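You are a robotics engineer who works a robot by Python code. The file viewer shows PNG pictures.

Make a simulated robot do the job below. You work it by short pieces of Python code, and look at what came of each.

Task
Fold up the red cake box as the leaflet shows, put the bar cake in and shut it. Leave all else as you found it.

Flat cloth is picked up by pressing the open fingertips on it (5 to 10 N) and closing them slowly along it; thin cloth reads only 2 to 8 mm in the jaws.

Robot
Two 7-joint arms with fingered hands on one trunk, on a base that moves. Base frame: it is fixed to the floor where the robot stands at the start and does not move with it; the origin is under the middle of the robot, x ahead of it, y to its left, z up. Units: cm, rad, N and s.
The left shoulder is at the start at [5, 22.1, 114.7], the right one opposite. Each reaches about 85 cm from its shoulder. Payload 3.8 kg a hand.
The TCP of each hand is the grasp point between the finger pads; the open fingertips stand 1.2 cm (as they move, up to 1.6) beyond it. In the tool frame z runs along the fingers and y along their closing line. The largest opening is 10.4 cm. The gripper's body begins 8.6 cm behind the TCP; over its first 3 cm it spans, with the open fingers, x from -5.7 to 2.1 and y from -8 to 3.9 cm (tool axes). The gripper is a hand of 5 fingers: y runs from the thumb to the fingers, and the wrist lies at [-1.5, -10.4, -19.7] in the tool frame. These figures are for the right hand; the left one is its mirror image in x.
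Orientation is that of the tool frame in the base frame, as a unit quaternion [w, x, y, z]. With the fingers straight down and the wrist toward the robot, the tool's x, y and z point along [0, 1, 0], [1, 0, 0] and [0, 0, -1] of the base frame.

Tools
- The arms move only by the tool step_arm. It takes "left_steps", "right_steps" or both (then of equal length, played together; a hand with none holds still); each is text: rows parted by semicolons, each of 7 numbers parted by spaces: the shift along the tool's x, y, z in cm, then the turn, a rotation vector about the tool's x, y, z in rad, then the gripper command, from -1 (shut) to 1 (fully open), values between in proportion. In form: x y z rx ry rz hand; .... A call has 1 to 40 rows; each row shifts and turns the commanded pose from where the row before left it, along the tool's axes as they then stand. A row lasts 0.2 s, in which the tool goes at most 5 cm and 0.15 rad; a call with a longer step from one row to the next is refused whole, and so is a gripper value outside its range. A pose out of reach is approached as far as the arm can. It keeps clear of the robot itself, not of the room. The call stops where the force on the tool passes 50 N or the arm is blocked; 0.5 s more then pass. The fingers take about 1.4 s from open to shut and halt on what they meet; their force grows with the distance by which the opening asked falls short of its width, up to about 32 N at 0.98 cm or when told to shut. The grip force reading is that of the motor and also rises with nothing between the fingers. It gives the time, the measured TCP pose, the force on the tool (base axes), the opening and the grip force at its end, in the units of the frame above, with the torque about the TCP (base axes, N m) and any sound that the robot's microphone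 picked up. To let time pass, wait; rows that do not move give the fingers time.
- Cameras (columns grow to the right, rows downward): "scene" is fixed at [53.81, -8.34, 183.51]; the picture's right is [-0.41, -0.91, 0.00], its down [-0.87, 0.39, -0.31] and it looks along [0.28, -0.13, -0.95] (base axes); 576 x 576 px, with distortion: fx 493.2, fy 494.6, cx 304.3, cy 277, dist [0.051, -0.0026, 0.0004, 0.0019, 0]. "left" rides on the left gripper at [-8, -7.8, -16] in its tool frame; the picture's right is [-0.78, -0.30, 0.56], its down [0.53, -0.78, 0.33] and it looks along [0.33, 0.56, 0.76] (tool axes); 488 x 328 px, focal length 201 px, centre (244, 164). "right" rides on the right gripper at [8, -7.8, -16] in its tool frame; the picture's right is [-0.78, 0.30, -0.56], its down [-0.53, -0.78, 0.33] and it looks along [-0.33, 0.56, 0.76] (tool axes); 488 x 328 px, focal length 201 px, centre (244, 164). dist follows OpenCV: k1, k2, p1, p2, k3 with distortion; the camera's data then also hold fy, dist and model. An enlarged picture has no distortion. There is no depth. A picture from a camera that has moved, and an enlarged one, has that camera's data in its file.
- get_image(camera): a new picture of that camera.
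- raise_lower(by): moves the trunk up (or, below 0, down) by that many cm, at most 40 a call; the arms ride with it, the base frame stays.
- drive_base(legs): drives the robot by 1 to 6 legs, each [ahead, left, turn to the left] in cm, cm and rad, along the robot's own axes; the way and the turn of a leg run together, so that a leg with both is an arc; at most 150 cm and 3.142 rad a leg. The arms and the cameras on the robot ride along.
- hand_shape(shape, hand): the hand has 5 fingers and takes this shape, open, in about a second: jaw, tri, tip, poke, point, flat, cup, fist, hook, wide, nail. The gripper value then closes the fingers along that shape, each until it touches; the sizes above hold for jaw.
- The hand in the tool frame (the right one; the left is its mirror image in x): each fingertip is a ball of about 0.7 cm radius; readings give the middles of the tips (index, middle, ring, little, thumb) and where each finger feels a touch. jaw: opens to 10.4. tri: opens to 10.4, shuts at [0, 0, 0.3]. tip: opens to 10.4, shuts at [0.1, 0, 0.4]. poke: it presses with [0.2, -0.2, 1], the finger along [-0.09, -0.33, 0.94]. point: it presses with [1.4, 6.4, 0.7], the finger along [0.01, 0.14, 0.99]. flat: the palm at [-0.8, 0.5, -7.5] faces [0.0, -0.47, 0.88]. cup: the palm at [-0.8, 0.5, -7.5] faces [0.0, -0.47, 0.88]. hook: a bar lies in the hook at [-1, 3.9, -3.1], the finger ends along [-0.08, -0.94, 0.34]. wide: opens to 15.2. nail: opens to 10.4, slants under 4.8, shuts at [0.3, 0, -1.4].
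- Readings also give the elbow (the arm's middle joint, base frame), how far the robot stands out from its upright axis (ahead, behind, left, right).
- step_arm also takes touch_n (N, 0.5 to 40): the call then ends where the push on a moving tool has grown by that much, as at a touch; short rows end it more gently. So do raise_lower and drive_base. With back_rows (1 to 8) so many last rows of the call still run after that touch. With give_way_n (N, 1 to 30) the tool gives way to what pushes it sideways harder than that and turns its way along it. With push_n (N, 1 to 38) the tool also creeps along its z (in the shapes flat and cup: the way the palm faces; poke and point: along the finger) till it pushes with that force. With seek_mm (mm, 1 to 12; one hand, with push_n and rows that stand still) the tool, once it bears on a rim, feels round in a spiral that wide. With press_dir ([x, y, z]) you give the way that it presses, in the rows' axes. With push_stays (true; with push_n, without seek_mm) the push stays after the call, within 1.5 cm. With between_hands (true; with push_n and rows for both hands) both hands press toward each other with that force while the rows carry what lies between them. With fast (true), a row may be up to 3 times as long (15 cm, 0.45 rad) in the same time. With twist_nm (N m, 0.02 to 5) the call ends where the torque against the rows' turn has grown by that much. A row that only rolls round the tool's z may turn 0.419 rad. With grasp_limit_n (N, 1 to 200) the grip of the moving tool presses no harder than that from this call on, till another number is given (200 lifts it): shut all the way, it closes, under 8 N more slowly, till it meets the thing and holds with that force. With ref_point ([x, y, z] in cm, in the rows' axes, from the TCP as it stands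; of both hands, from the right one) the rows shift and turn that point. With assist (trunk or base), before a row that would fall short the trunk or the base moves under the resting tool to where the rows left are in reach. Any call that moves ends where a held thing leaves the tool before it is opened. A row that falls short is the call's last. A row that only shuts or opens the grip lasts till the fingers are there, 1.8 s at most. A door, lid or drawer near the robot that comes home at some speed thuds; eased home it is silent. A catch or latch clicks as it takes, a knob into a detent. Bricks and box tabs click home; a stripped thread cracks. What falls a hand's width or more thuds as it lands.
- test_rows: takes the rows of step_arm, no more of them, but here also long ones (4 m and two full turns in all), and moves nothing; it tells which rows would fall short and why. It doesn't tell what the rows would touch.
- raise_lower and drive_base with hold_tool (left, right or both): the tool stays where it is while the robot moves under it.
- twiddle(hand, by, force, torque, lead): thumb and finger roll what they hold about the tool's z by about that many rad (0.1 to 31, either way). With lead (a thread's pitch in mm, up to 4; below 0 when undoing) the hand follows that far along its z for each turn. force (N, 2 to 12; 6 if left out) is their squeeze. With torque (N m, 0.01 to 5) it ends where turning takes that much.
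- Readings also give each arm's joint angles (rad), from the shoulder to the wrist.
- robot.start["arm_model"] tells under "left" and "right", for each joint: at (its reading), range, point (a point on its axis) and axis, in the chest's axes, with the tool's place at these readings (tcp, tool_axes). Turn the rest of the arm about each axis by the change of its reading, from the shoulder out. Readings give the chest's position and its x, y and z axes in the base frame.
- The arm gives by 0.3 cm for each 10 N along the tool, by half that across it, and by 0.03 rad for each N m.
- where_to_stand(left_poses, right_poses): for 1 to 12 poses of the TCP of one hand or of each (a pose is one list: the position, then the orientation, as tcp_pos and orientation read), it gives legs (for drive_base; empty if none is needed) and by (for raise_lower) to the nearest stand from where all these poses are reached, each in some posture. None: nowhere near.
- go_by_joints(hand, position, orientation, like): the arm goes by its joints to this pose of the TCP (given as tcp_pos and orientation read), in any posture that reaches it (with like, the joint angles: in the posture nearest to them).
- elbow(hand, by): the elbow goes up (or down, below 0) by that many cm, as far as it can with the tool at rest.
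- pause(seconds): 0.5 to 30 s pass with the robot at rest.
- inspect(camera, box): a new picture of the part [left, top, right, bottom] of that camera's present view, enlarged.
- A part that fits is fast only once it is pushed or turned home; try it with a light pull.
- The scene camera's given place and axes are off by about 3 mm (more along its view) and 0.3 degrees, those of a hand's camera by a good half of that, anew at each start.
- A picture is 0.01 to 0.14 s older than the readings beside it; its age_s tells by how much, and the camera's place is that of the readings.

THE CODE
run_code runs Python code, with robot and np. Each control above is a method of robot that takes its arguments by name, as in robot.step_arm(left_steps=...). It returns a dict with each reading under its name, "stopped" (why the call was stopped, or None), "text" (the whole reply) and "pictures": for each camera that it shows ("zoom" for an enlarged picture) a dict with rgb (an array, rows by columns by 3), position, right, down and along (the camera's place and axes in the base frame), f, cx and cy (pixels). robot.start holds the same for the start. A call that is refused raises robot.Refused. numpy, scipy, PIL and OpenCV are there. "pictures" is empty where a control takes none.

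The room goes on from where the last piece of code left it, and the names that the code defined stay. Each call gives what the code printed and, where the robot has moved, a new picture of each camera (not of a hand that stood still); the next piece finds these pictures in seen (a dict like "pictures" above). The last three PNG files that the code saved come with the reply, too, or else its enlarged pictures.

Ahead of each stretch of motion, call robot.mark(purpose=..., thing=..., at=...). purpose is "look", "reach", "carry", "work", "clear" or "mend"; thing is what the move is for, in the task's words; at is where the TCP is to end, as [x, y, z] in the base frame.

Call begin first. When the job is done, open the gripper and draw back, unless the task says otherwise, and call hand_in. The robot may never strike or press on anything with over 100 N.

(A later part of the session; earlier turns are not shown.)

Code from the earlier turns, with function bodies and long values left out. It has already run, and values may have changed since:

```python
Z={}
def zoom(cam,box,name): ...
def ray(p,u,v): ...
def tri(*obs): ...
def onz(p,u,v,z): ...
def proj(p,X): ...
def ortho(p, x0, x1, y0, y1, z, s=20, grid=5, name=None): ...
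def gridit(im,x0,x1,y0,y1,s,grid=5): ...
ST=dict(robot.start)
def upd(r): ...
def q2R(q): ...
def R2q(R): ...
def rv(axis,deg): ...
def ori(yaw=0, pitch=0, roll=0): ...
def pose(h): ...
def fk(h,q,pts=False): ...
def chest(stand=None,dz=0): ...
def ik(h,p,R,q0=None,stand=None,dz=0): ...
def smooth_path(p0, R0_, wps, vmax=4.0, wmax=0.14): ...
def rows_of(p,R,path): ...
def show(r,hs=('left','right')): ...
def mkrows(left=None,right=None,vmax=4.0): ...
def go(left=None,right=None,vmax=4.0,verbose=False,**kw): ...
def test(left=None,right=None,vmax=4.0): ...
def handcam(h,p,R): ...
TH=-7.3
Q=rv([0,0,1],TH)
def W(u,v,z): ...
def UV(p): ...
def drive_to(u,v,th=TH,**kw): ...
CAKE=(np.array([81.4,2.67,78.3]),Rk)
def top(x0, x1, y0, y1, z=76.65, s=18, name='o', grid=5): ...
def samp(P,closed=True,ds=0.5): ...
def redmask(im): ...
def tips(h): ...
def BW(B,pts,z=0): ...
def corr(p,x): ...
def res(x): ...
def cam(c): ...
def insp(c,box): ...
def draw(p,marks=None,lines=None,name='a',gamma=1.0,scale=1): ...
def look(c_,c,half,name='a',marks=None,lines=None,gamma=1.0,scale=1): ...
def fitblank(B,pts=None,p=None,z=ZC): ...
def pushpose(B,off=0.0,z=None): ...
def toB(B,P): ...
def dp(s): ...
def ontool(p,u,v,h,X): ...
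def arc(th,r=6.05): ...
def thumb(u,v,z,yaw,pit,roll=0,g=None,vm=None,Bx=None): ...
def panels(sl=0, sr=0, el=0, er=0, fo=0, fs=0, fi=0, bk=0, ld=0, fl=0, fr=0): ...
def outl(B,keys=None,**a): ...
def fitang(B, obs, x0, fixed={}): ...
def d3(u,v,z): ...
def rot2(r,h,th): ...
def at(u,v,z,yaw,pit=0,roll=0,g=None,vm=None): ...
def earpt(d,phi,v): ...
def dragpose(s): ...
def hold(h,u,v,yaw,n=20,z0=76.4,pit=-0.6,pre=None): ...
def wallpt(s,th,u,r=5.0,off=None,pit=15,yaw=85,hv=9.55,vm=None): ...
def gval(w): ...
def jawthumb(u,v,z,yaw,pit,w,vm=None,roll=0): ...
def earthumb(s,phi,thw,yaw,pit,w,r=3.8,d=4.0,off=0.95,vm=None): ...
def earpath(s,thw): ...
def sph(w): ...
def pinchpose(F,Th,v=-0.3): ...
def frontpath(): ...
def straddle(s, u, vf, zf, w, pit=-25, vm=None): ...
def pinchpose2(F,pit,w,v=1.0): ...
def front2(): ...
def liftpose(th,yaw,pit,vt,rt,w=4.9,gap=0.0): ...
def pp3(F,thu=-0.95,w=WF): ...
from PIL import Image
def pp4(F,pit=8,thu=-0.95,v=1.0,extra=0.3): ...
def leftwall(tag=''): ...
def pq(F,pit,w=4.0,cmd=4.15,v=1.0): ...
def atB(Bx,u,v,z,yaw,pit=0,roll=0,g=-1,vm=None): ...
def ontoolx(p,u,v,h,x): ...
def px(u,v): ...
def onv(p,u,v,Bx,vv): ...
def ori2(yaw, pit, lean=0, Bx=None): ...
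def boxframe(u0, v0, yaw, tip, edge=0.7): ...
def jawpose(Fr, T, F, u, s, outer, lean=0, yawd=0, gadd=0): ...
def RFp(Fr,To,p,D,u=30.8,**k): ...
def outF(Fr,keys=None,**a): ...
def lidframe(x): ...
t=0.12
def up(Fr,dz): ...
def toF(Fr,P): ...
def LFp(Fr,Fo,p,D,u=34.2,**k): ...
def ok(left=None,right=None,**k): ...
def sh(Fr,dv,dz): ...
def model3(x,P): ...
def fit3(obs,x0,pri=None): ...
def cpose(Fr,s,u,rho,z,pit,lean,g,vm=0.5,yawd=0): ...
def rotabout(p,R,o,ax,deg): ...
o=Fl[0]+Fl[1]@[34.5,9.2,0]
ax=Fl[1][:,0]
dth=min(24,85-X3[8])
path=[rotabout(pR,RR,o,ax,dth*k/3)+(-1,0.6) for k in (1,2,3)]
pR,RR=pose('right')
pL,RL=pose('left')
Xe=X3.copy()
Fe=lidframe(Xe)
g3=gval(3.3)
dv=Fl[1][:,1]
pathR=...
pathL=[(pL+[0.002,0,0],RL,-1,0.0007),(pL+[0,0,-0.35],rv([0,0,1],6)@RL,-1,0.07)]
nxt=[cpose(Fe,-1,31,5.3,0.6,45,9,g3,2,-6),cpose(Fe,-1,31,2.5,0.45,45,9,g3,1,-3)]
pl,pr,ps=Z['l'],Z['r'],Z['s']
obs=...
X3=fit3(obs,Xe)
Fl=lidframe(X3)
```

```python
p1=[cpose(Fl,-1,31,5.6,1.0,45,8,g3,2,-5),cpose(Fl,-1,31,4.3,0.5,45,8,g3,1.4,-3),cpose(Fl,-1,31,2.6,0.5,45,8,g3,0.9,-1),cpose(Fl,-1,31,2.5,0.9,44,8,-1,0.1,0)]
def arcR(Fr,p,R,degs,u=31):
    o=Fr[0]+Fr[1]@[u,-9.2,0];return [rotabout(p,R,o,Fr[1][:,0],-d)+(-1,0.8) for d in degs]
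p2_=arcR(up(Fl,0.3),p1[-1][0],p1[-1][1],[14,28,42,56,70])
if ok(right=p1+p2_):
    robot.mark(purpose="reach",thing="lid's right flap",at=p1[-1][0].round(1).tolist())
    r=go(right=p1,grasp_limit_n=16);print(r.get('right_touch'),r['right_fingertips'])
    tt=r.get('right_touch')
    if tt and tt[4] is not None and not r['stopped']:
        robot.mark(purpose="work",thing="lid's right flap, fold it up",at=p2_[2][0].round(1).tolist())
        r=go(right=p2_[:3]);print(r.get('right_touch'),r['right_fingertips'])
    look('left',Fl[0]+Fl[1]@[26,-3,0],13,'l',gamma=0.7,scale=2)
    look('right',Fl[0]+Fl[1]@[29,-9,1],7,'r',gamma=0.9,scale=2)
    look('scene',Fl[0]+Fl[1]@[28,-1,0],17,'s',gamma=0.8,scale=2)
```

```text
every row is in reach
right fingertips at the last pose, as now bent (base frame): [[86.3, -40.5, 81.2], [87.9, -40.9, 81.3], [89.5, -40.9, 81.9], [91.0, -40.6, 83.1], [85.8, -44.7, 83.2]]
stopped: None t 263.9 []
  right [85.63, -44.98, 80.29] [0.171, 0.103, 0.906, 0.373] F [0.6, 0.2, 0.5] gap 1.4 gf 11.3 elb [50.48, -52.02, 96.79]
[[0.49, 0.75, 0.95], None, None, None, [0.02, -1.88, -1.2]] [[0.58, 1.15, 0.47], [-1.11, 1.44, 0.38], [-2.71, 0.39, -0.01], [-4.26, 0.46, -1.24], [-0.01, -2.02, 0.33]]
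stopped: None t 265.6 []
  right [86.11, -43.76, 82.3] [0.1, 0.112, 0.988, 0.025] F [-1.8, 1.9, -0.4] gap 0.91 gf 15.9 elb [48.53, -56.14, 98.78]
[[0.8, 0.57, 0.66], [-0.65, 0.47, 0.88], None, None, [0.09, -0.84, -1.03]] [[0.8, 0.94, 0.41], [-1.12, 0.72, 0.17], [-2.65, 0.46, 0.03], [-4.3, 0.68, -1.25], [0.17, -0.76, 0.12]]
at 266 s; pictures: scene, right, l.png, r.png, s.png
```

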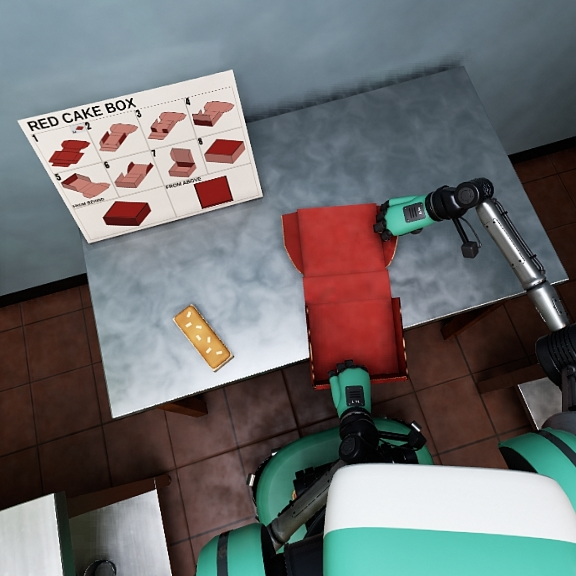

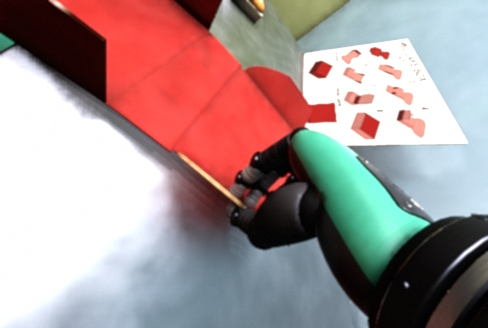

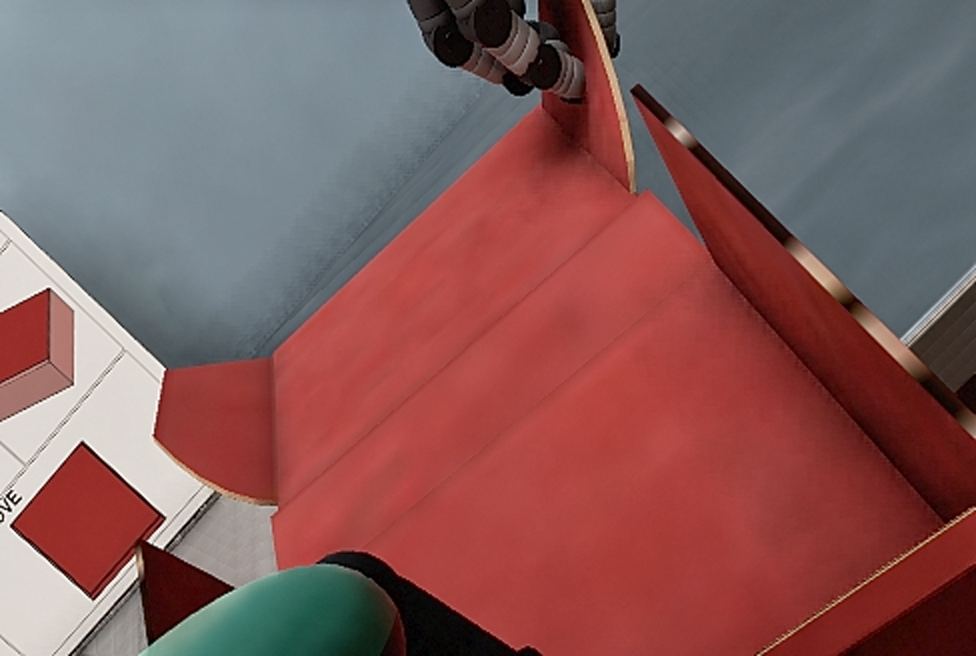

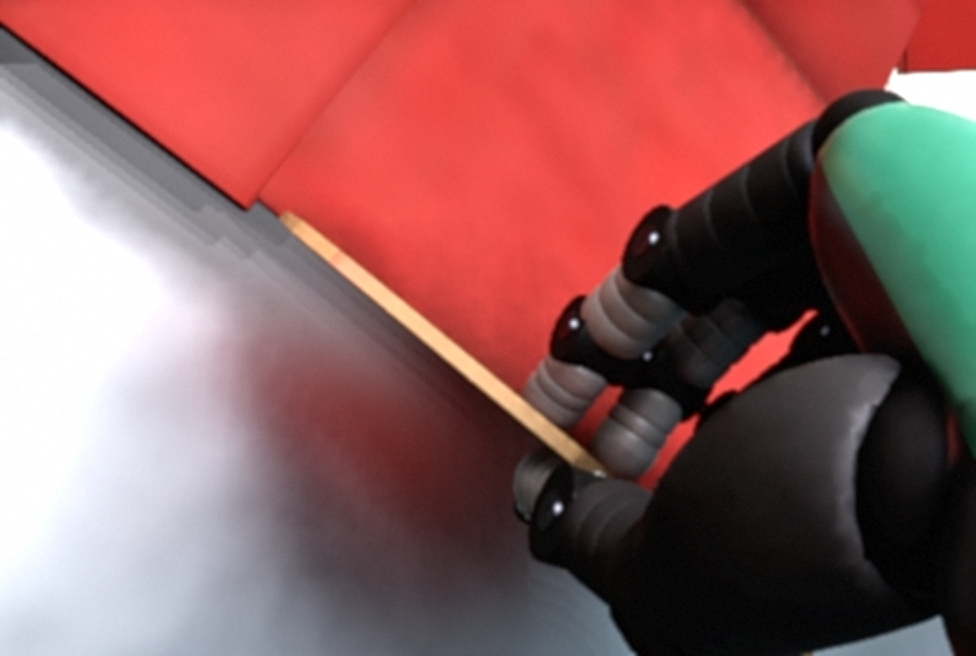

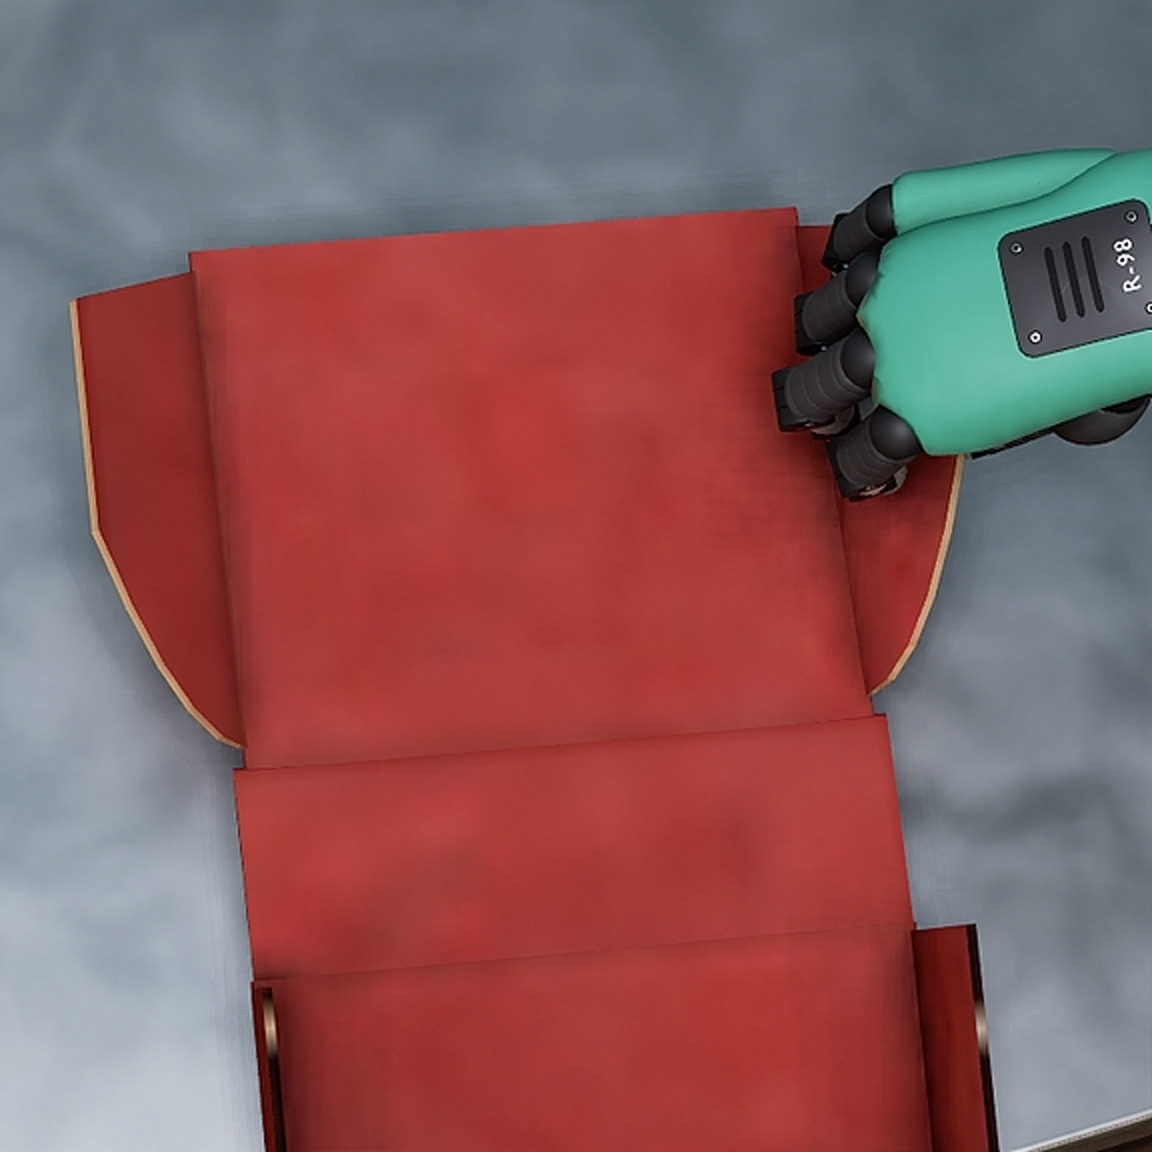

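```python
pl,pr,ps=Z['l'],Z['r'],Z['s']
obs=[(pl,(154,435),(29.65,14.36,t),1),(pl,(165,370),(36.62,14.36,t),1),(pl,(272,356),(39.35,9.2,t),1),(pl,(541,108),(39.35,-9.2,t),1),(pl,(631,91),(16.9,-9.4,6.05),1),(pl,(137,545),(16.9,9.7,6.05),1),(pl,(649,190),(23.23,-9.55,t),1),(pl,(627,123),(25.3,-11.7,0),.6),
(ps,(95,532),(29.65,14.36,0),1),(ps,(74,300),(36.62,14.36,0),1),(ps,(188,253),(39.35,9.2,t),1),(ps,(233,770),(23.23,9.55,t),1),(ps,(886,714),(23.23,-9.55,t),1),(ps,(796,207),(39.35,-9.2,t),1),(ps,(268,988),(16.9,9.55,6.05),1),(ps,(972,925),(16.9,-9.55,6.05),1),(ps,(962,458),(29.65,-14.36,0),.4),(ps,(920,632),(25.3,-11.7,0),.4),
(pr,(247,206),(23.23,-9.55,t),.5),(pr,(515,403),(29.65,-14.36,0),.3)]
X3[9]=55;X3=fit3(obs,X3,[.1,.1,.3,.05,.03,.1,.02,.02,.003,.002]);Fl=lidframe(X3)
print(toF(Fl,tips('right')))
def outX(x):
    P=panels(sl=90,sr=90);return [np.array([model3(x,q) for q in P[k]]) for k in('flapl','flapr','lid','back')]
draw(ps,None,outX(X3),'s',0.8,2);draw(pl,None,outX(X3),'l',0.7,2)
```

```text
[ -6.75 -25.07  73.88 -11.46  16.15   3.18 -10.41  -2.67  43.59  57.65] res [ 0.01  0.13 -0.03  0.13 -0.02  0.01 -0.08 -0.03 -0.13  0.19 -0.08 -0.07
 -0.1   0.22 -0.09 -0.25  0.2  -0.07  0.15  0.05  0.15 -0.02  0.12 -0.04
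 -0.08 -0.02 -0.07  0.03  0.27 -0.   -0.09  0.01  0.03 -0.08  0.02 -0.11
 -0.1  -0.2   0.18  0.2 ]
[[ 30.02  -9.76   2.72]
 [ 31.9   -9.81   3.21]
 [ 33.42  -9.94   3.55]
 [ 34.86  -9.63   5.04]
 [ 30.76 -11.4    3.05]]
at 266 s; pictures: s.png, l.png
```

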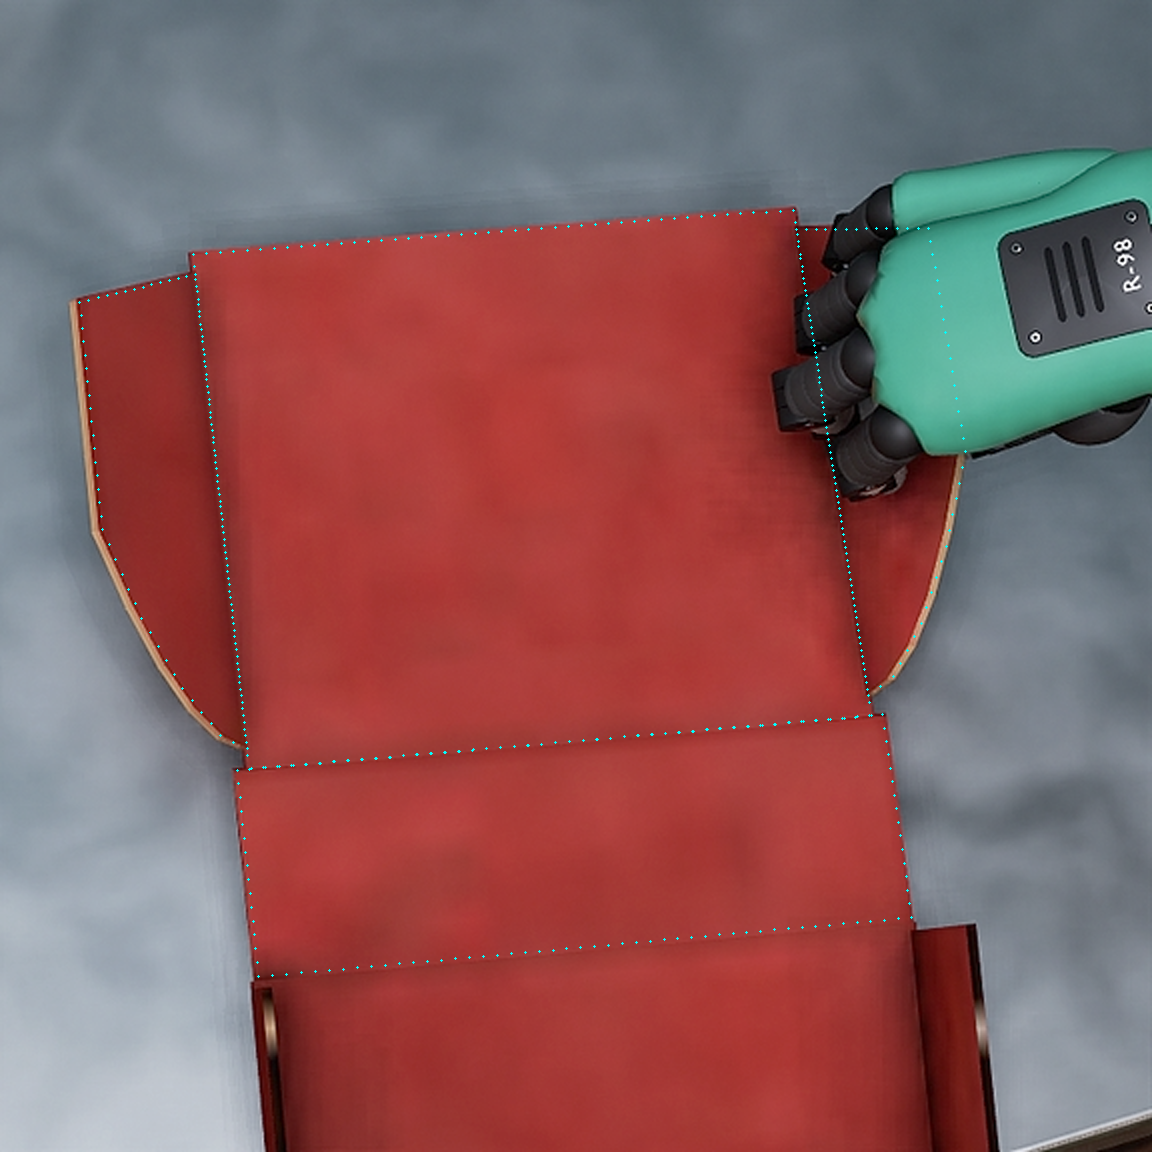

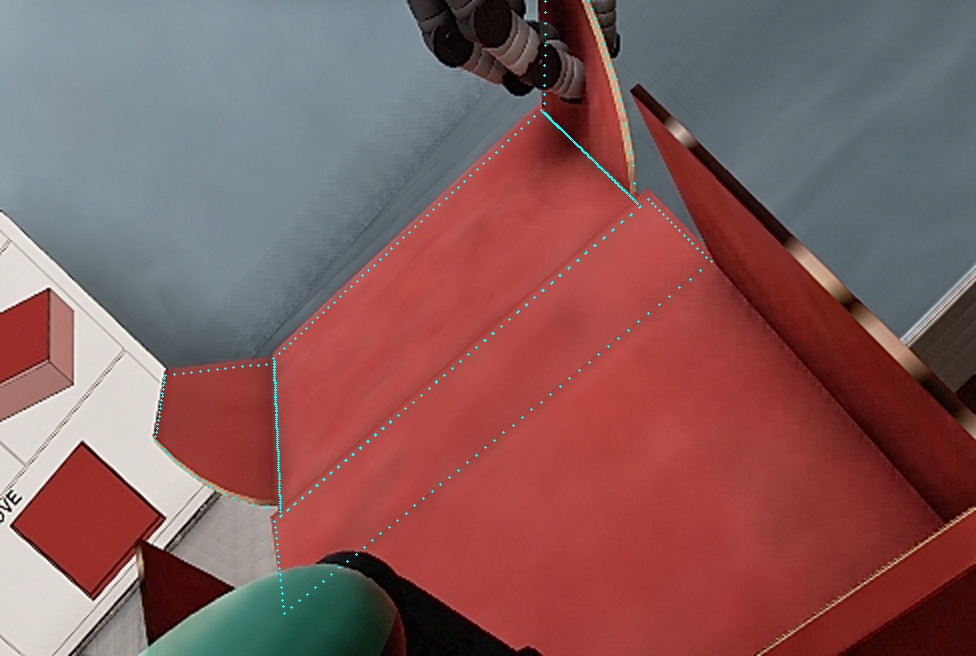

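```python
pR,RR=pose('right');pL,RL=pose('left')
pr_=Fl[1].T@(pR-Fl[0]);Rr_=Fl[1].T@RR;th0=X3[9]
def handR(x,th,sw=0,g=-1):
    p,R=pr_,Rr_
    n0=rv([-1,0,0],th0)@[0,0,1.]
    p,R=rotabout(p,R,pr_+Rr_@[0,0,0.3],n0,sw)
    p,R=rotabout(p,R,np.array([0,-9.2,0.]),[-1,0,0],th-th0)
    F=lidframe(x);return (F[0]+F[1]@p,F[1]@R,g)
def state(u0,v0,z0,tip,bk,ld): return np.array([u0,v0,z0,X3[3],tip,tip*X3[5]/X3[4],bk,ld,43,43])
uvL=UV(pL)
def handL(u,v,z,pit): return (W(u,v,z),ori(-21.9,pit),-1)
print(uvL,np.degrees(np.arctan2(RL[1,1],RL[0,1])),np.degrees(np.arcsin(RL[2,1])))
x0=X3
keys=[ # x, th, swivel, left(u,v,z,pit), rows
 (np.r_[X3[:6],-9,-2.5,43,43],58,0,(*uvL,11),0),
 (np.r_[X3[:6],-7,-2.0,43,43],88,0,(*uvL,11),5),
 (state(-6.8,-25.1,75.1,8,12,0),66,0,(uvL[0]+0.3,uvL[1],78.05,8),4),
 (state(-5.0,-25.3,76.2,0,34,2),52,-8,(uvL[0]+2.4,uvL[1]-0.2,79.0,5),4),
 (state(0,-25.9,76.2,0,62,4),48,-22,(uvL[0]+7.4,uvL[1]-0.8,79.0,5),5),
 (state(4.3,-26.4,76.2,0,87,5),46,-36,(uvL[0]+11.7,uvL[1]-1.3,78.98,5),6)]
def expand(keys):
    L,R=[],[]
    for a,b in zip(keys[:-1],keys[1:]):
        for i in range(1,b[4]+1):
            f=i/b[4];m=lambda k:np.array(a[k])*(1-f)+np.array(b[k])*f
            R.append(handR(m(0),m(1),m(2))+(5,));L.append(handL(*m(3))+(5,))
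    return L,R
L_,R_=expand(keys)
for (p,R,g,_) in R_[4::3]+R_[-1:]:
    print(UV(p).round(1),'cam',UV(p+R@[8,-7.8,-16]).round(1),'wrist',UV(p+R@[-1.5,-10.4,-19.7]).round(1),'z',(Q.T@R[:,2]).round(2))
print(len(smooth_path(pR,RR,R_)),len(R_))
test(left=L_,right=R_)
```

```text
[ -7.36013988 -23.9997446   77.04      ] -21.765623046205214 11.204341275954238
[ 20.6 -39.7  83.6] cam [  9.2 -38.9  99.4] wrist [ 17.6 -39.9 105.7] z [ 0.16 -0.46 -0.87]
[ 19.7 -40.7  84.8] cam [  5.2 -43.6  97.5] wrist [ 12.1 -45.9 105.1] z [ 0.37 -0.25 -0.9 ]
[ 19.1 -41.2  85.9] cam [  1.9 -46.3  93.4] wrist [  6.5 -49.5 102.3] z [ 0.62 -0.11 -0.78]
[ 18.7 -41.2  87.4] cam [  0.1 -47.   88. ] wrist [  1.4 -50.8  97.7] z [ 0.86 -0.05 -0.51]
[ 18.1 -41.   89.2] cam [  0.9 -46.2  81.8] wrist [ -2.2 -50.1  91.1] z [ 0.99 -0.07 -0.1 ]
[ 17.3 -40.7  89.9] cam [  3.8 -45.5  76.7] wrist [ -2.4 -49.5  84.2] z [ 0.96 -0.08  0.26]
[ 16.5 -40.3  89.8] cam [  8.  -44.9  72.9] wrist [ -0.3 -49.1  77.9] z [ 0.83 -0.09  0.55]
[ 16.2 -40.2  89.6] cam [  9.6 -44.8  71.8] wrist [  0.9 -49.   75.9] z [ 0.77 -0.09  0.64]
29 24
every row is in reach
left fingertips at the last pose, as now bent (base frame): [[72.9, -26.7, 78.6], [73.5, -25.0, 78.6], [74.0, -23.5, 78.9], [74.3, -21.9, 80.2], [71.2, -25.5, 78.7]]
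right fingertips at the last pose, as now bent (base frame): [[82.7, -41.2, 89.6], [81.4, -41.5, 90.8], [80.2, -41.9, 91.8], [78.2, -41.7, 92.2], [82.1, -42.8, 89.4]]
at 266 s; pictures: scene
```

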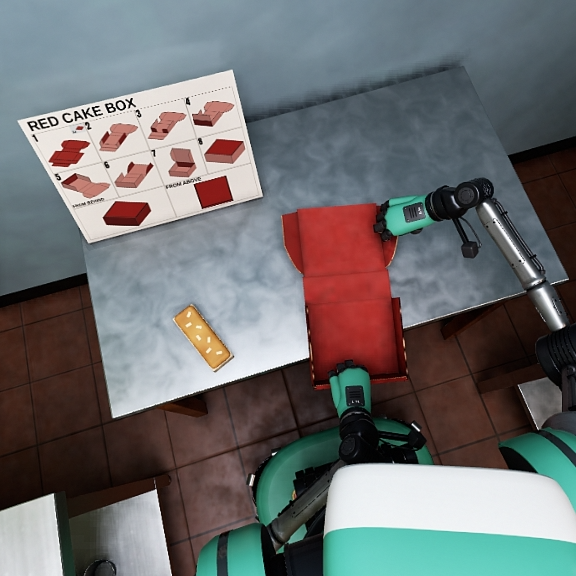

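```python
keys=[(np.r_[X3[:6],-9,-2.5,43,43],58,0,(*uvL,11),0),
 (np.r_[X3[:6],-7,-2.0,43,43],88,0,(*uvL,11),5),
 (state(-6.8,-25.1,75.1,8,12,0),66,0,(uvL[0]+0.3,uvL[1],78.05,8),4),
 (state(-5.0,-25.3,76.2,0,34,2),52,8,(uvL[0]+2.4,uvL[1]-0.2,79.0,5),4),
 (state(0,-25.9,76.2,0,62,4),48,22,(uvL[0]+7.4,uvL[1]-0.8,79.0,5),5),
 (state(4.3,-26.4,76.2,0,87,5),46,34,(uvL[0]+11.7,uvL[1]-1.3,78.98,5),6)]
L_,R_=expand(keys)
for (p,R,g,_) in R_[4::3]+R_[-1:]:
    print(UV(p).round(1),'cam',UV(p+R@[8,-7.8,-16]).round(1),'wrist',UV(p+R@[-1.5,-10.4,-19.7]).round(1),'z',(Q.T@R[:,2]).round(2))
Fx=lidframe(keys[-1][0]);p,R=R_[-1][:2]
print('tips in lid frame',toF(Fx,p+(R@np.array(ST['right_fingertips']).T).T),'knuckles',toF(Fx,[p+R@q for q in ([-4.5,3,-7],[-2.7,3.2,-3.5],[-4.3,2.8,-3.8],[-5.8,-6.8,-12.9])]))
print('left cam',UV(L_[-1][0]+L_[-1][1]@[-8,-7.8,-16]))
print(len(smooth_path(pR,RR,R_)),len(R_))
test(left=L_,right=R_)
print(ik('right',p,R))
```

```text
[ 20.6 -39.7  83.6] cam [  9.2 -38.9  99.4] wrist [ 17.6 -39.9 105.7] z [ 0.16 -0.46 -0.87]
[ 19.7 -40.7  84.8] cam [  5.2 -43.6  97.5] wrist [ 12.1 -45.9 105.1] z [ 0.37 -0.25 -0.9 ]
[ 19.2 -41.2  85.9] cam [  3.3 -47.3  95.5] wrist [  9.2 -50.1 103.8] z [ 0.53 -0.08 -0.85]
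[ 18.8 -41.3  87.5] cam [  2.6 -49.7  94.3] wrist [  7.5 -52.  103.4] z [ 0.66  0.02 -0.75]
[ 18.2 -41.   89.4] cam [  1.7 -50.5  94. ] wrist [  5.  -51.6 103.9] z [ 0.78  0.03 -0.62]
[ 17.3 -40.7  90.1] cam [  0.8 -50.7  93.2] wrist [  2.5 -50.7 103.5] z [ 0.87  0.02 -0.5 ]
[ 16.4 -40.4  90.1] cam [ -0.1 -50.6  91.9] wrist [  0.2 -49.6 102.3] z [ 0.93  0.   -0.38]
[ 16.1 -40.3  89.9] cam [ -0.4 -50.6  91.3] wrist [ -0.6 -49.2 101.8] z [ 0.94 -0.   -0.34]
tips in lid frame [[ 29.81 -10.7    2.97]
 [ 31.62 -10.07   2.63]
 [ 33.08  -9.64   2.28]
 [ 34.88  -8.94   3.1 ]
 [ 31.07 -11.96   2.52]] knuckles [[ 36.34  -7.89   9.03]
 [ 33.43  -7.87   6.37]
 [ 35.06  -7.56   6.11]
 [ 43.18 -16.95  10.9 ]]
left cam [ -6.54556594 -30.73125006  94.23930038]
24 24
every row is in reach
left fingertips at the last pose, as now bent (base frame): [[72.9, -26.7, 78.6], [73.5, -25.0, 78.6], [74.0, -23.5, 78.9], [74.3, -21.9, 80.2], [71.2, -25.5, 78.7]]
right fingertips at the last pose, as now bent (base frame): [[82.0, -41.5, 88.9], [82.4, -41.0, 90.5], [82.8, -40.6, 92.1], [82.3, -39.7, 93.8], [81.9, -42.9, 90.0]]
(array([ 0.68494004,  1.33711446, -0.88610347,  2.1228689 ,  1.09590277,
       -0.35438629, -1.53363237]), 0.0, array([ 36., -65., 108.]), 0.39)
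at 266 s; pictures: scene
```

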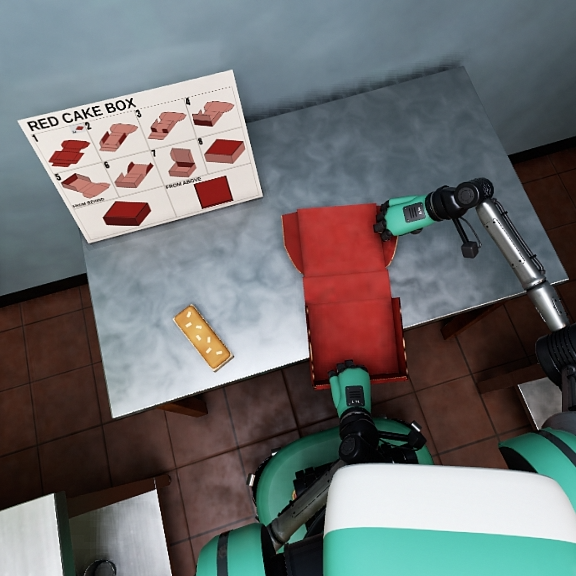

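```python
robot.mark(purpose="work",thing="lid's right flap, fold it up",at=R_[4][0].round(1).tolist())
r=go(right=R_[:5]);print(r.get('right_touch'))
look('left',Fl[0]+Fl[1]@[28,-5,1],9,'l0',gamma=0.7,scale=2,lines=outX(np.r_[X3[:6],-7,-2.0,43,88]))
if not r['stopped']:
    robot.mark(purpose="work",thing="back wall and lid, raise them",at=R_[-1][0].round(1).tolist())
    r=go(left=L_[5:],right=R_[5:]);print(r.get('right_touch'),r.get('left_touch'))
    xe=keys[-1][0]
    look('left',model3(xe,[22,0,0]),15,'l',gamma=0.7,scale=2,lines=outX(xe))
    look('scene',model3(xe,[14,0,0])+[0,0,6],19,'s',gamma=0.8,scale=2,lines=outX(xe))
```

```text
stopped: None t 267.0 []
  right [86.34, -41.97, 83.58] [0.079, 0.106, 0.962, -0.239] F [-0.8, 1.0, -0.3] gap 0.78 gf 16.1 elb [52.88, -53.68, 101.55]
[[0.55, 0.43, 0.53], [-0.7, 0.45, 0.95], None, None, [0.02, -0.71, -0.76]]
stopped: None t 271.8 []
  left [71.91, -25.75, 79.02] [0.036, 0.829, 0.558, 0.022] F [-1.4, 0.3, 2.8] gap 0.95 gf 12.1 elb [43.93, 5.5, 85.82]
  right [81.83, -41.98, 89.87] [0.557, -0.113, 0.809, -0.152] F [0.6, 0.7, 0.4] gap 0.28 gf 16.3 elb [34.83, -63.71, 103.96]
[[0.89, 0.27, 0.46], [-0.88, -0.3, 0.38], None, None, [0.16, -0.42, 0.07]] [[-0.66, 0.8, 0.44], [1.09, 0.6, 0.23], [2.85, 0.58, 0.05], [4.54, 0.72, -1.21], [-0.04, -0.23, 0.16]]
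at 272 s; pictures: scene, right, left, l0.png, l.png, s.png
```

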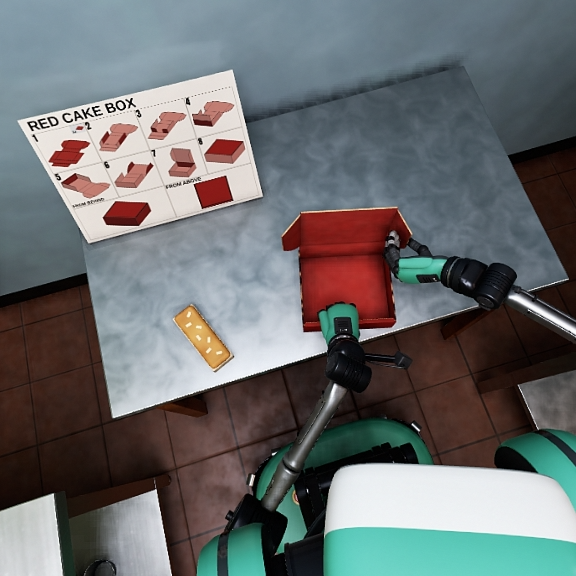

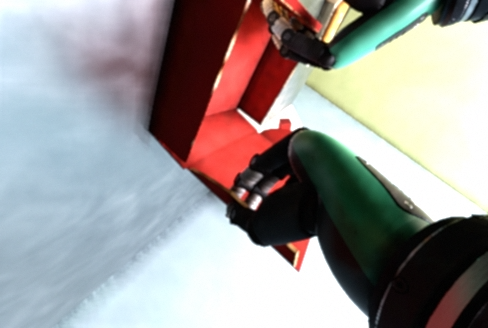

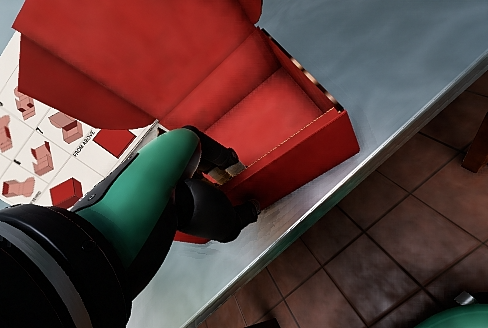

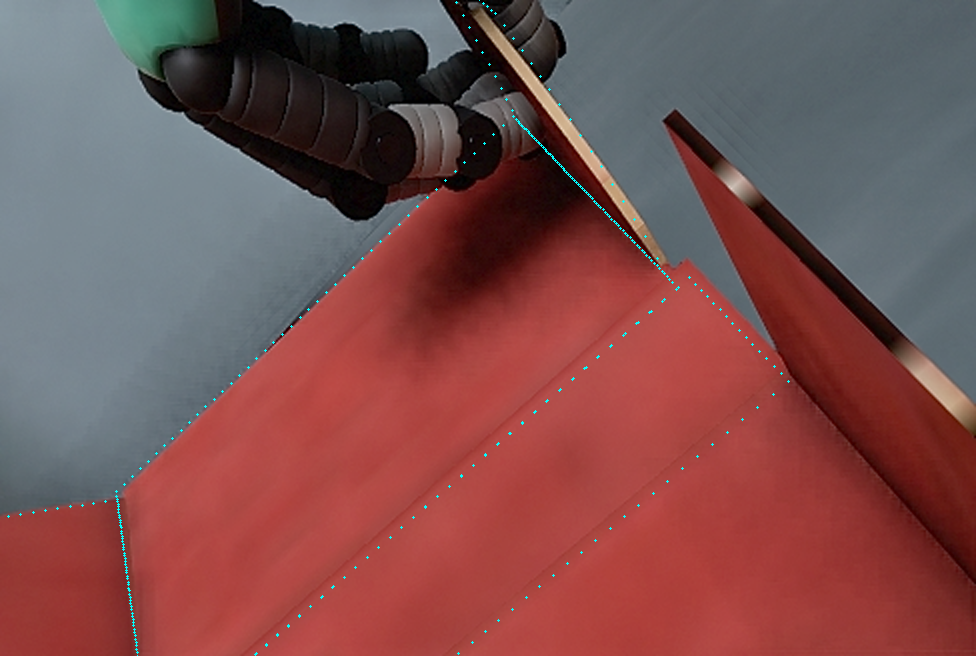

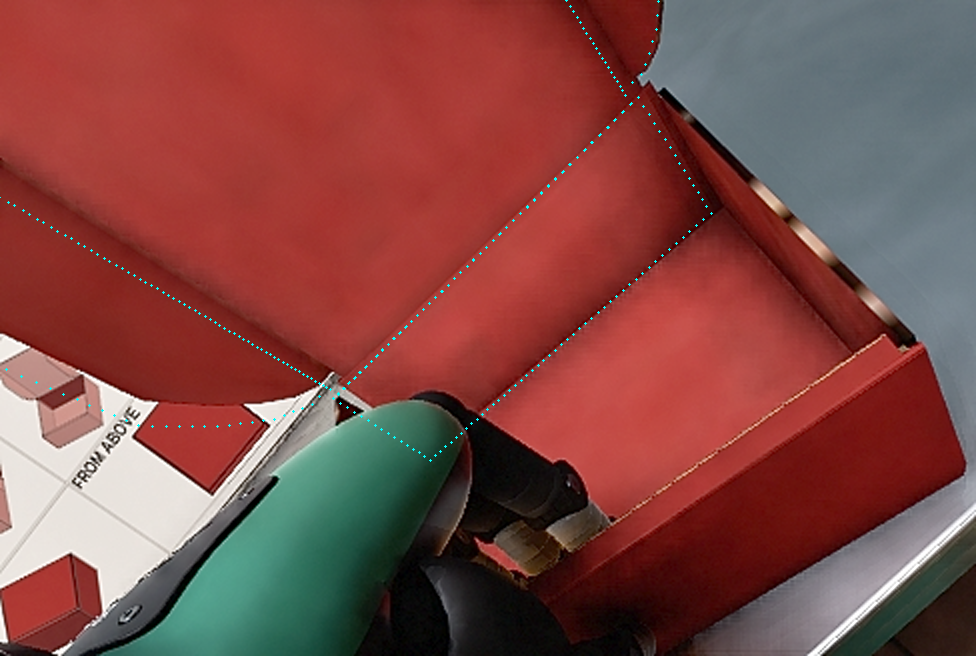

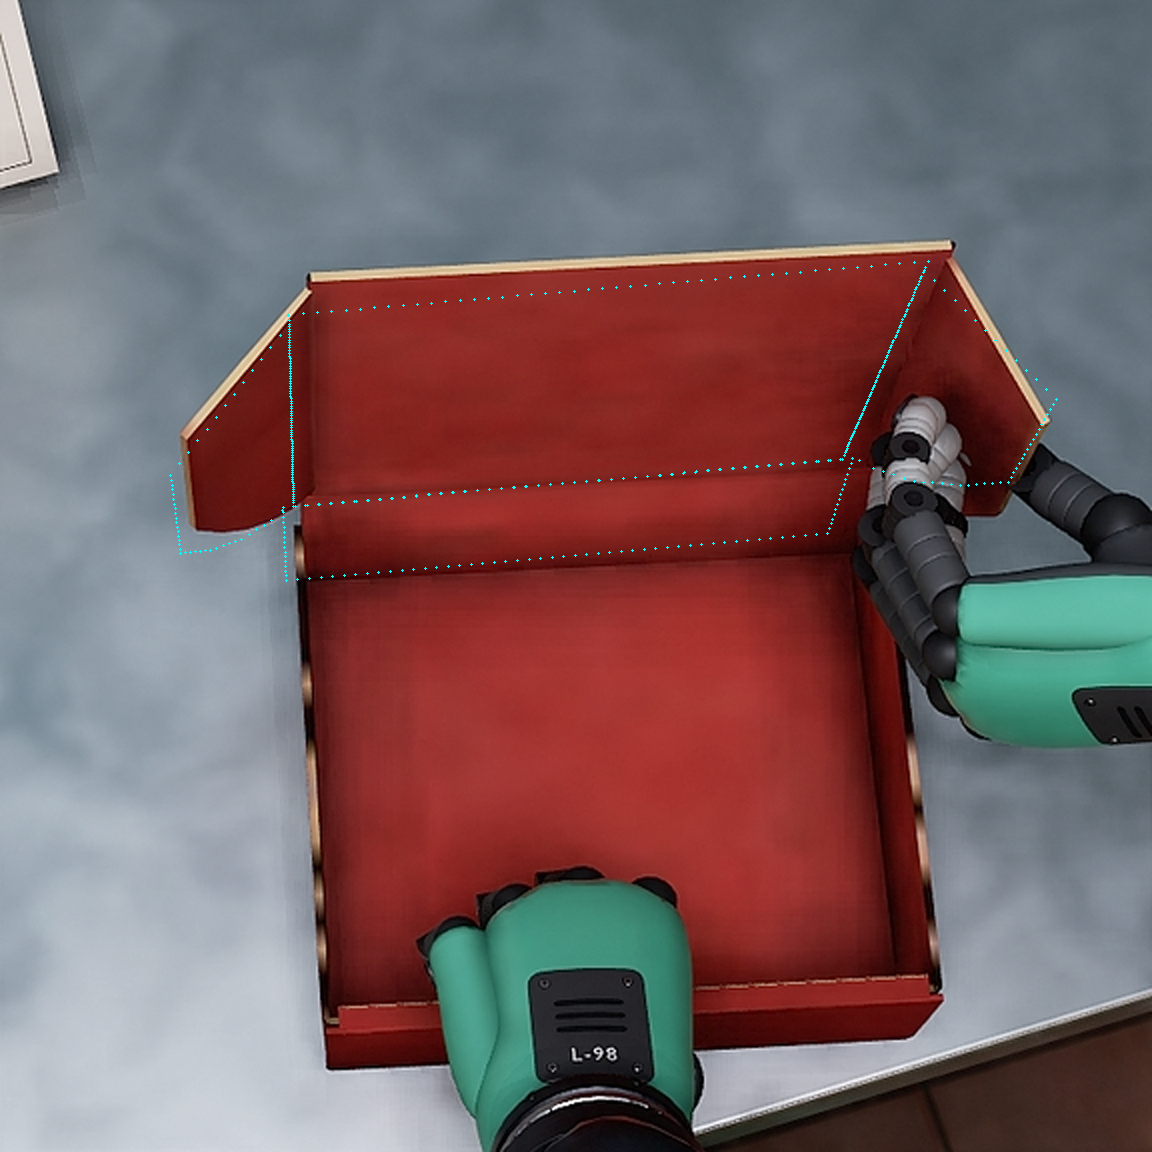

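```python
print(CAKE)
pc,Rc=CAKE[0],CAKE[1]
look('scene',np.array(pc)+[0,0,0],10,'s',gamma=1.0,scale=2,marks=[pc,np.array(pc)+Rc@[7,0,0],np.array(pc)+Rc@[-7,0,0],np.array(pc)+Rc@[0,2.5,0],np.array(pc)+Rc@[0,-2.5,0]])
c=cam('right');Image.fromarray(c['rgb']).resize((976,656)).save('r.png')
```

```text
(array([81.4 ,  2.67, 78.3 ]), array([[ 0.96592583,  0.25881905,  0.        ],
       [ 0.25881905, -0.96592583,  0.        ],
       [ 0.        ,  0.        , -1.        ]]))
at 272 s; pictures: s.png, r.png
```

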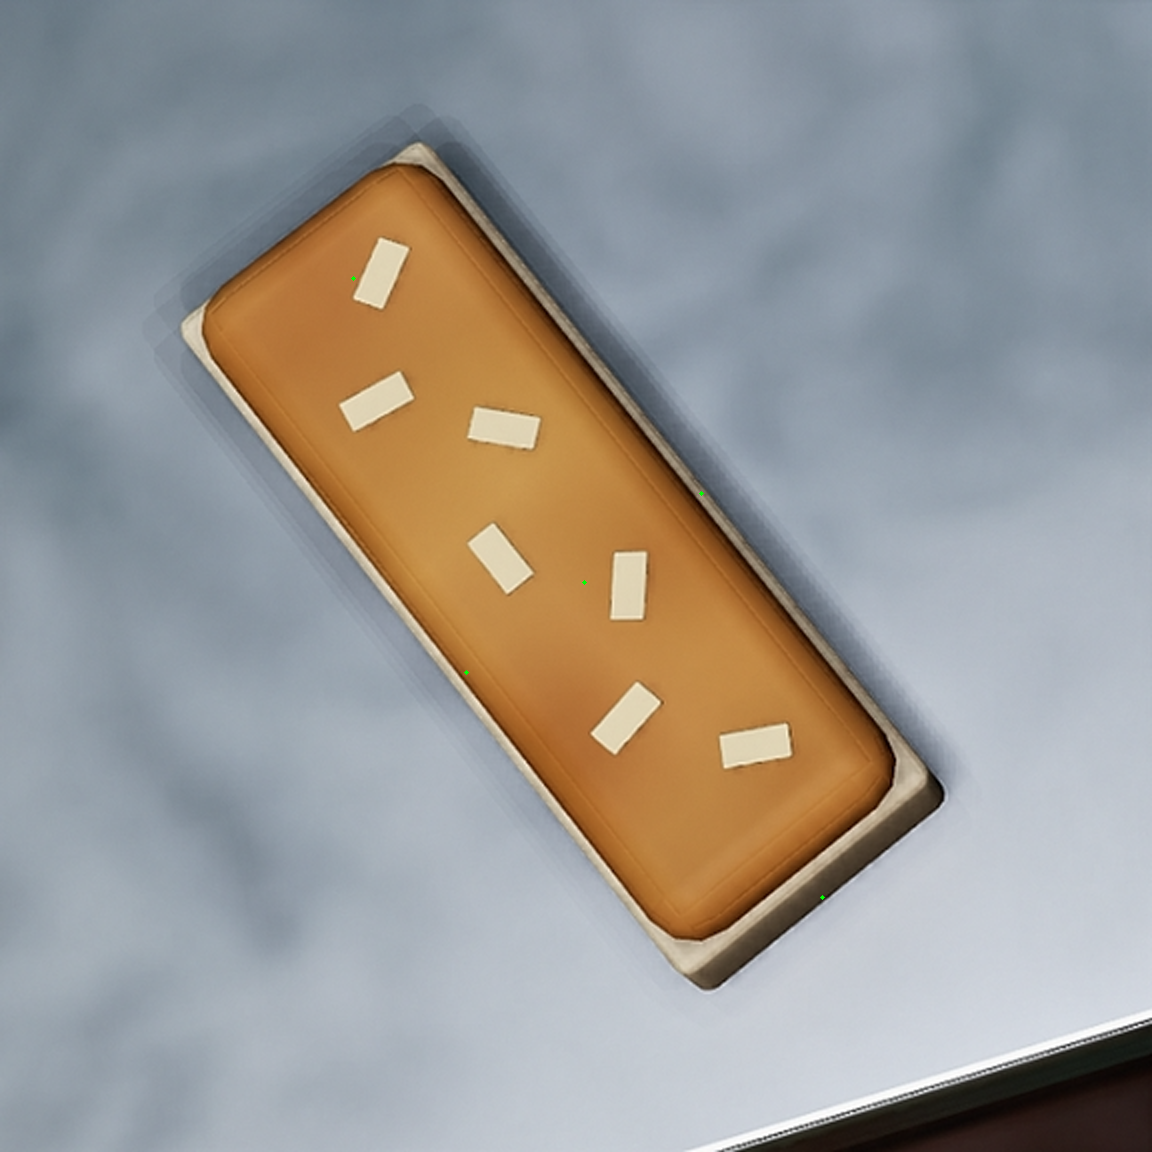

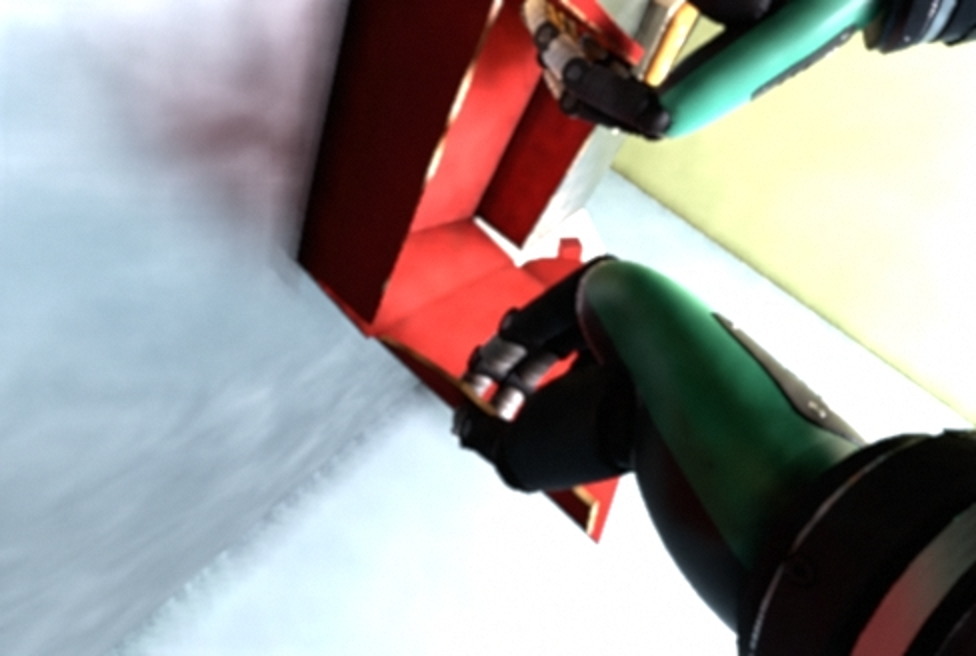

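```python
ps=Z['s']
bot=np.array([onz(ps,*px(*q),76.07) for q in ((945,797),(712,990))])
for h in (1.5,2,2.5,3):
    top_=np.array([onz(ps,*px(*q),76.07+h) for q in ((927,775),(690,978),(181,327),(421,143))])
    print(h,(top_[:2]-bot)[:,:2].round(2).tolist(),top_.mean(0).round(2),np.linalg.norm(top_[1]-top_[2]).round(2),np.linalg.norm(top_[0]-top_[1]).round(2),np.degrees(np.arctan2(*(top_[2]+top_[3]-top_[0]-top_[1])[1::-1])).round(1))
pL,RL=pose('left')
Bx=(W(4.3,-26.4,0),TH-13)
Rg=rv([0,0,1],15)@rv([0,1,0],-6)@ori(-90,0)
pg=np.array([81.5,2.7,78.2])
gO=gval(7.8)
pathL=[(pL+[0,0,0.01],RL,gval(3.2),0.005),(pL+[0,0,3],RL,gval(3.2),3),(pL+[-0.3,1,7.5],ori(-28,4),gval(4.5),4.5),(np.array([74,-11,88.5]),ori(-52,2),gO,4.8),(pg+[-1.2,-1.5,8],Rg,gO,4.5),(pg+[0,0,4.5],Rg,gO,2.5),(pg,Rg,gO,1.6)]
test(left=pathL)
q=None
for p,R,*_ in pathL[2:]:
    o=ik('left',p,R,q);q=o[0];print(o[1],UV(o[2]).round(0),o[3])
```

```text
1.5 [[0.18, 0.05], [0.06, 0.11]] [82.35  3.07 77.57] 14.97 5.23 16.2
2 [[0.07, 0.02], [-0.04, 0.05]] [82.22  3.01 78.07] 14.9 5.21 16.2
2.5 [[-0.03, -0.01], [-0.13, -0.0]] [82.08  2.96 78.57] 14.83 5.18 16.2
3 [[-0.14, -0.05], [-0.23, -0.06]] [81.95  2.91 79.07] 14.76 5.16 16.2
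left hand would fall short: row 6, 7, 8, 9, 10, 11, 12, 13 (row 6: joint 5, 7 at its end (1 is at the shoulder); short by 3.1 cm and 0.087 rad; another posture of the arm reaches the last pose; with assist the robot looks for a place from which the rows are in reach)
left fingertips at the last pose, as now bent (base frame): [[81.0, 1.5, 77.8], [82.7, 2.0, 78.0], [84.3, 2.4, 78.4], [85.8, 2.8, 79.8], [81.0, 3.5, 78.2]]
0.01 [-29.  -4.  87.] 0.0
10.43 [-31.   8.  86.] 0.0
0.0 [-19.  28. 122.] 0.37
0.01 [-18.  28. 120.] 0.24
0.01 [-16.  27. 119.] 0.08
at 272 s; pictures: scene
```

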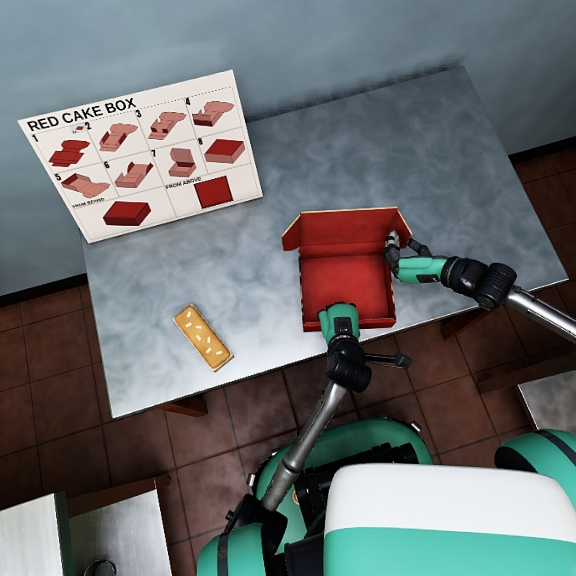

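```python
print(ST['left_joint angles'])
qn=np.array(ST['left_joint angles']);qn[4]-=np.pi;qn[5]*=-1;qn[6]+=np.pi;print(qn.round(2))
byaw=TH-13
PP={'lift':(pL+[-0.3,1,8],ori(-24,4)),'mid':(np.array([74,-8,90.]),ori(-30,5)),'pre':(pg+[0,0,9],Rg),'grasp':(pg,Rg),
'over':(BW(Bx,[[8,0,0]],87)[0],rv([0,0,1],byaw)@rv([0,1,0],-6)@ori(-90,0)),'place':(BW(Bx,[[8,0,0]],78.5)[0],rv([0,0,1],byaw)@rv([0,1,0],-6)@ori(-90,0)),
'corner':(BW(Bx,[[17,9,0]],95.5)[0],ori(byaw-50,0)),'mid2':(BW(Bx,[[8,8,0]],90)[0],ori(byaw-65,20)),'closed':(BW(Bx,[[4,7.5,0]],81.5)[0],ori(byaw-85,35))}
for nm,q0 in(('normal',qn),('flipped',np.array(ST['left_joint angles']))):
    q=q0;print(nm)
    for k,(p,R) in PP.items():
        o=ik('left',p,R,q);q=o[0];print(' ',k,q.round(2),o[1],UV(o[2]).round(0),o[3])
```

```text
[0.253, 0.044, -0.819, 1.981, 2.873, 1.405, -2.592]
[ 0.25  0.04 -0.82  1.98 -0.27 -1.4   0.55]
normal
  lift [ 1.35  0.45 -1.55  2.13  0.52 -1.48  1.39] 0.0 [ -7.  13. 105.] 0.39
  mid [ 1.15  1.14 -1.23  2.43  0.71 -1.16  0.96] 0.01 [-20.  29. 108.] 0.08
  pre [ 0.87  1.21 -0.83  1.92  1.6  -1.01 -0.7 ] 0.0 [-23.  29. 107.] 0.59
  grasp [ 0.64  1.09 -0.77  1.81  1.48 -0.92 -0.81] 0.0 [-24.  28. 102.] 0.7
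  over [ 1.31  0.27 -1.25  1.37  1.56 -1.16 -0.88] 0.0 [ -6.   8. 104.] 0.67
  place [ 1.16  0.23 -1.26  1.25  1.48 -1.08 -1.01] 0.0 [ -7.   7. 100.] 0.63
  corner [ 1.5   0.34 -1.22  1.23  1.46 -1.14 -0.3 ] 0.0 [ -4.  11. 110.] 0.74
  mid2 [ 0.96  0.58 -0.88  1.66  1.55 -0.98 -0.68] 0.0 [-12.  18.  99.] 0.85
  closed [ 0.7   0.4  -0.66  1.34  1.85 -1.27 -1.42] 0.0 [-16.  13.  93.] 0.74
flipped
  lift [ 0.27 -0.11 -0.73  2.12  2.86  1.62 -2.81] 0.01 [-27.  -1.  87.] 0.0
  mid [ 0.09  0.08 -0.48  2.47  2.86  1.64 -3.  ] 5.73 [-32.   4.  86.] 0.0
  pre [-0.77  2.04  0.54  1.92  2.21 -0.53 -0.94] 0.0 [-20.  29. 122.] 0.38
  grasp [-1.07  2.13  0.59  1.81  2.32 -0.34 -1.14] 0.01 [-16.  27. 119.] 0.08
  over [-1.15  2.57  1.04  1.83  2.25 -0.41 -1.05] 8.16 [ -7.  17. 121.] 0.0
  place [-1.15  2.57  0.87  1.87  2.38 -0.23 -1.25] 11.71 [ -7.  17. 120.] 0.0
  corner [-1.15  2.57  1.18  1.57  1.95 -0.56 -0.25] 4.96 [ -7.  17. 121.] 0.0
  mid2 [-1.15  2.53  0.95  1.69  2.86 -0.35 -1.31] 0.76 [ -8.  18. 120.] 0.0
  closed [-1.15  2.54  0.85  1.78  2.86 -0.41 -1.56] 9.3 [ -7.  18. 120.] 0.0
at 272 s; pictures: none, as the robot has not moved
```

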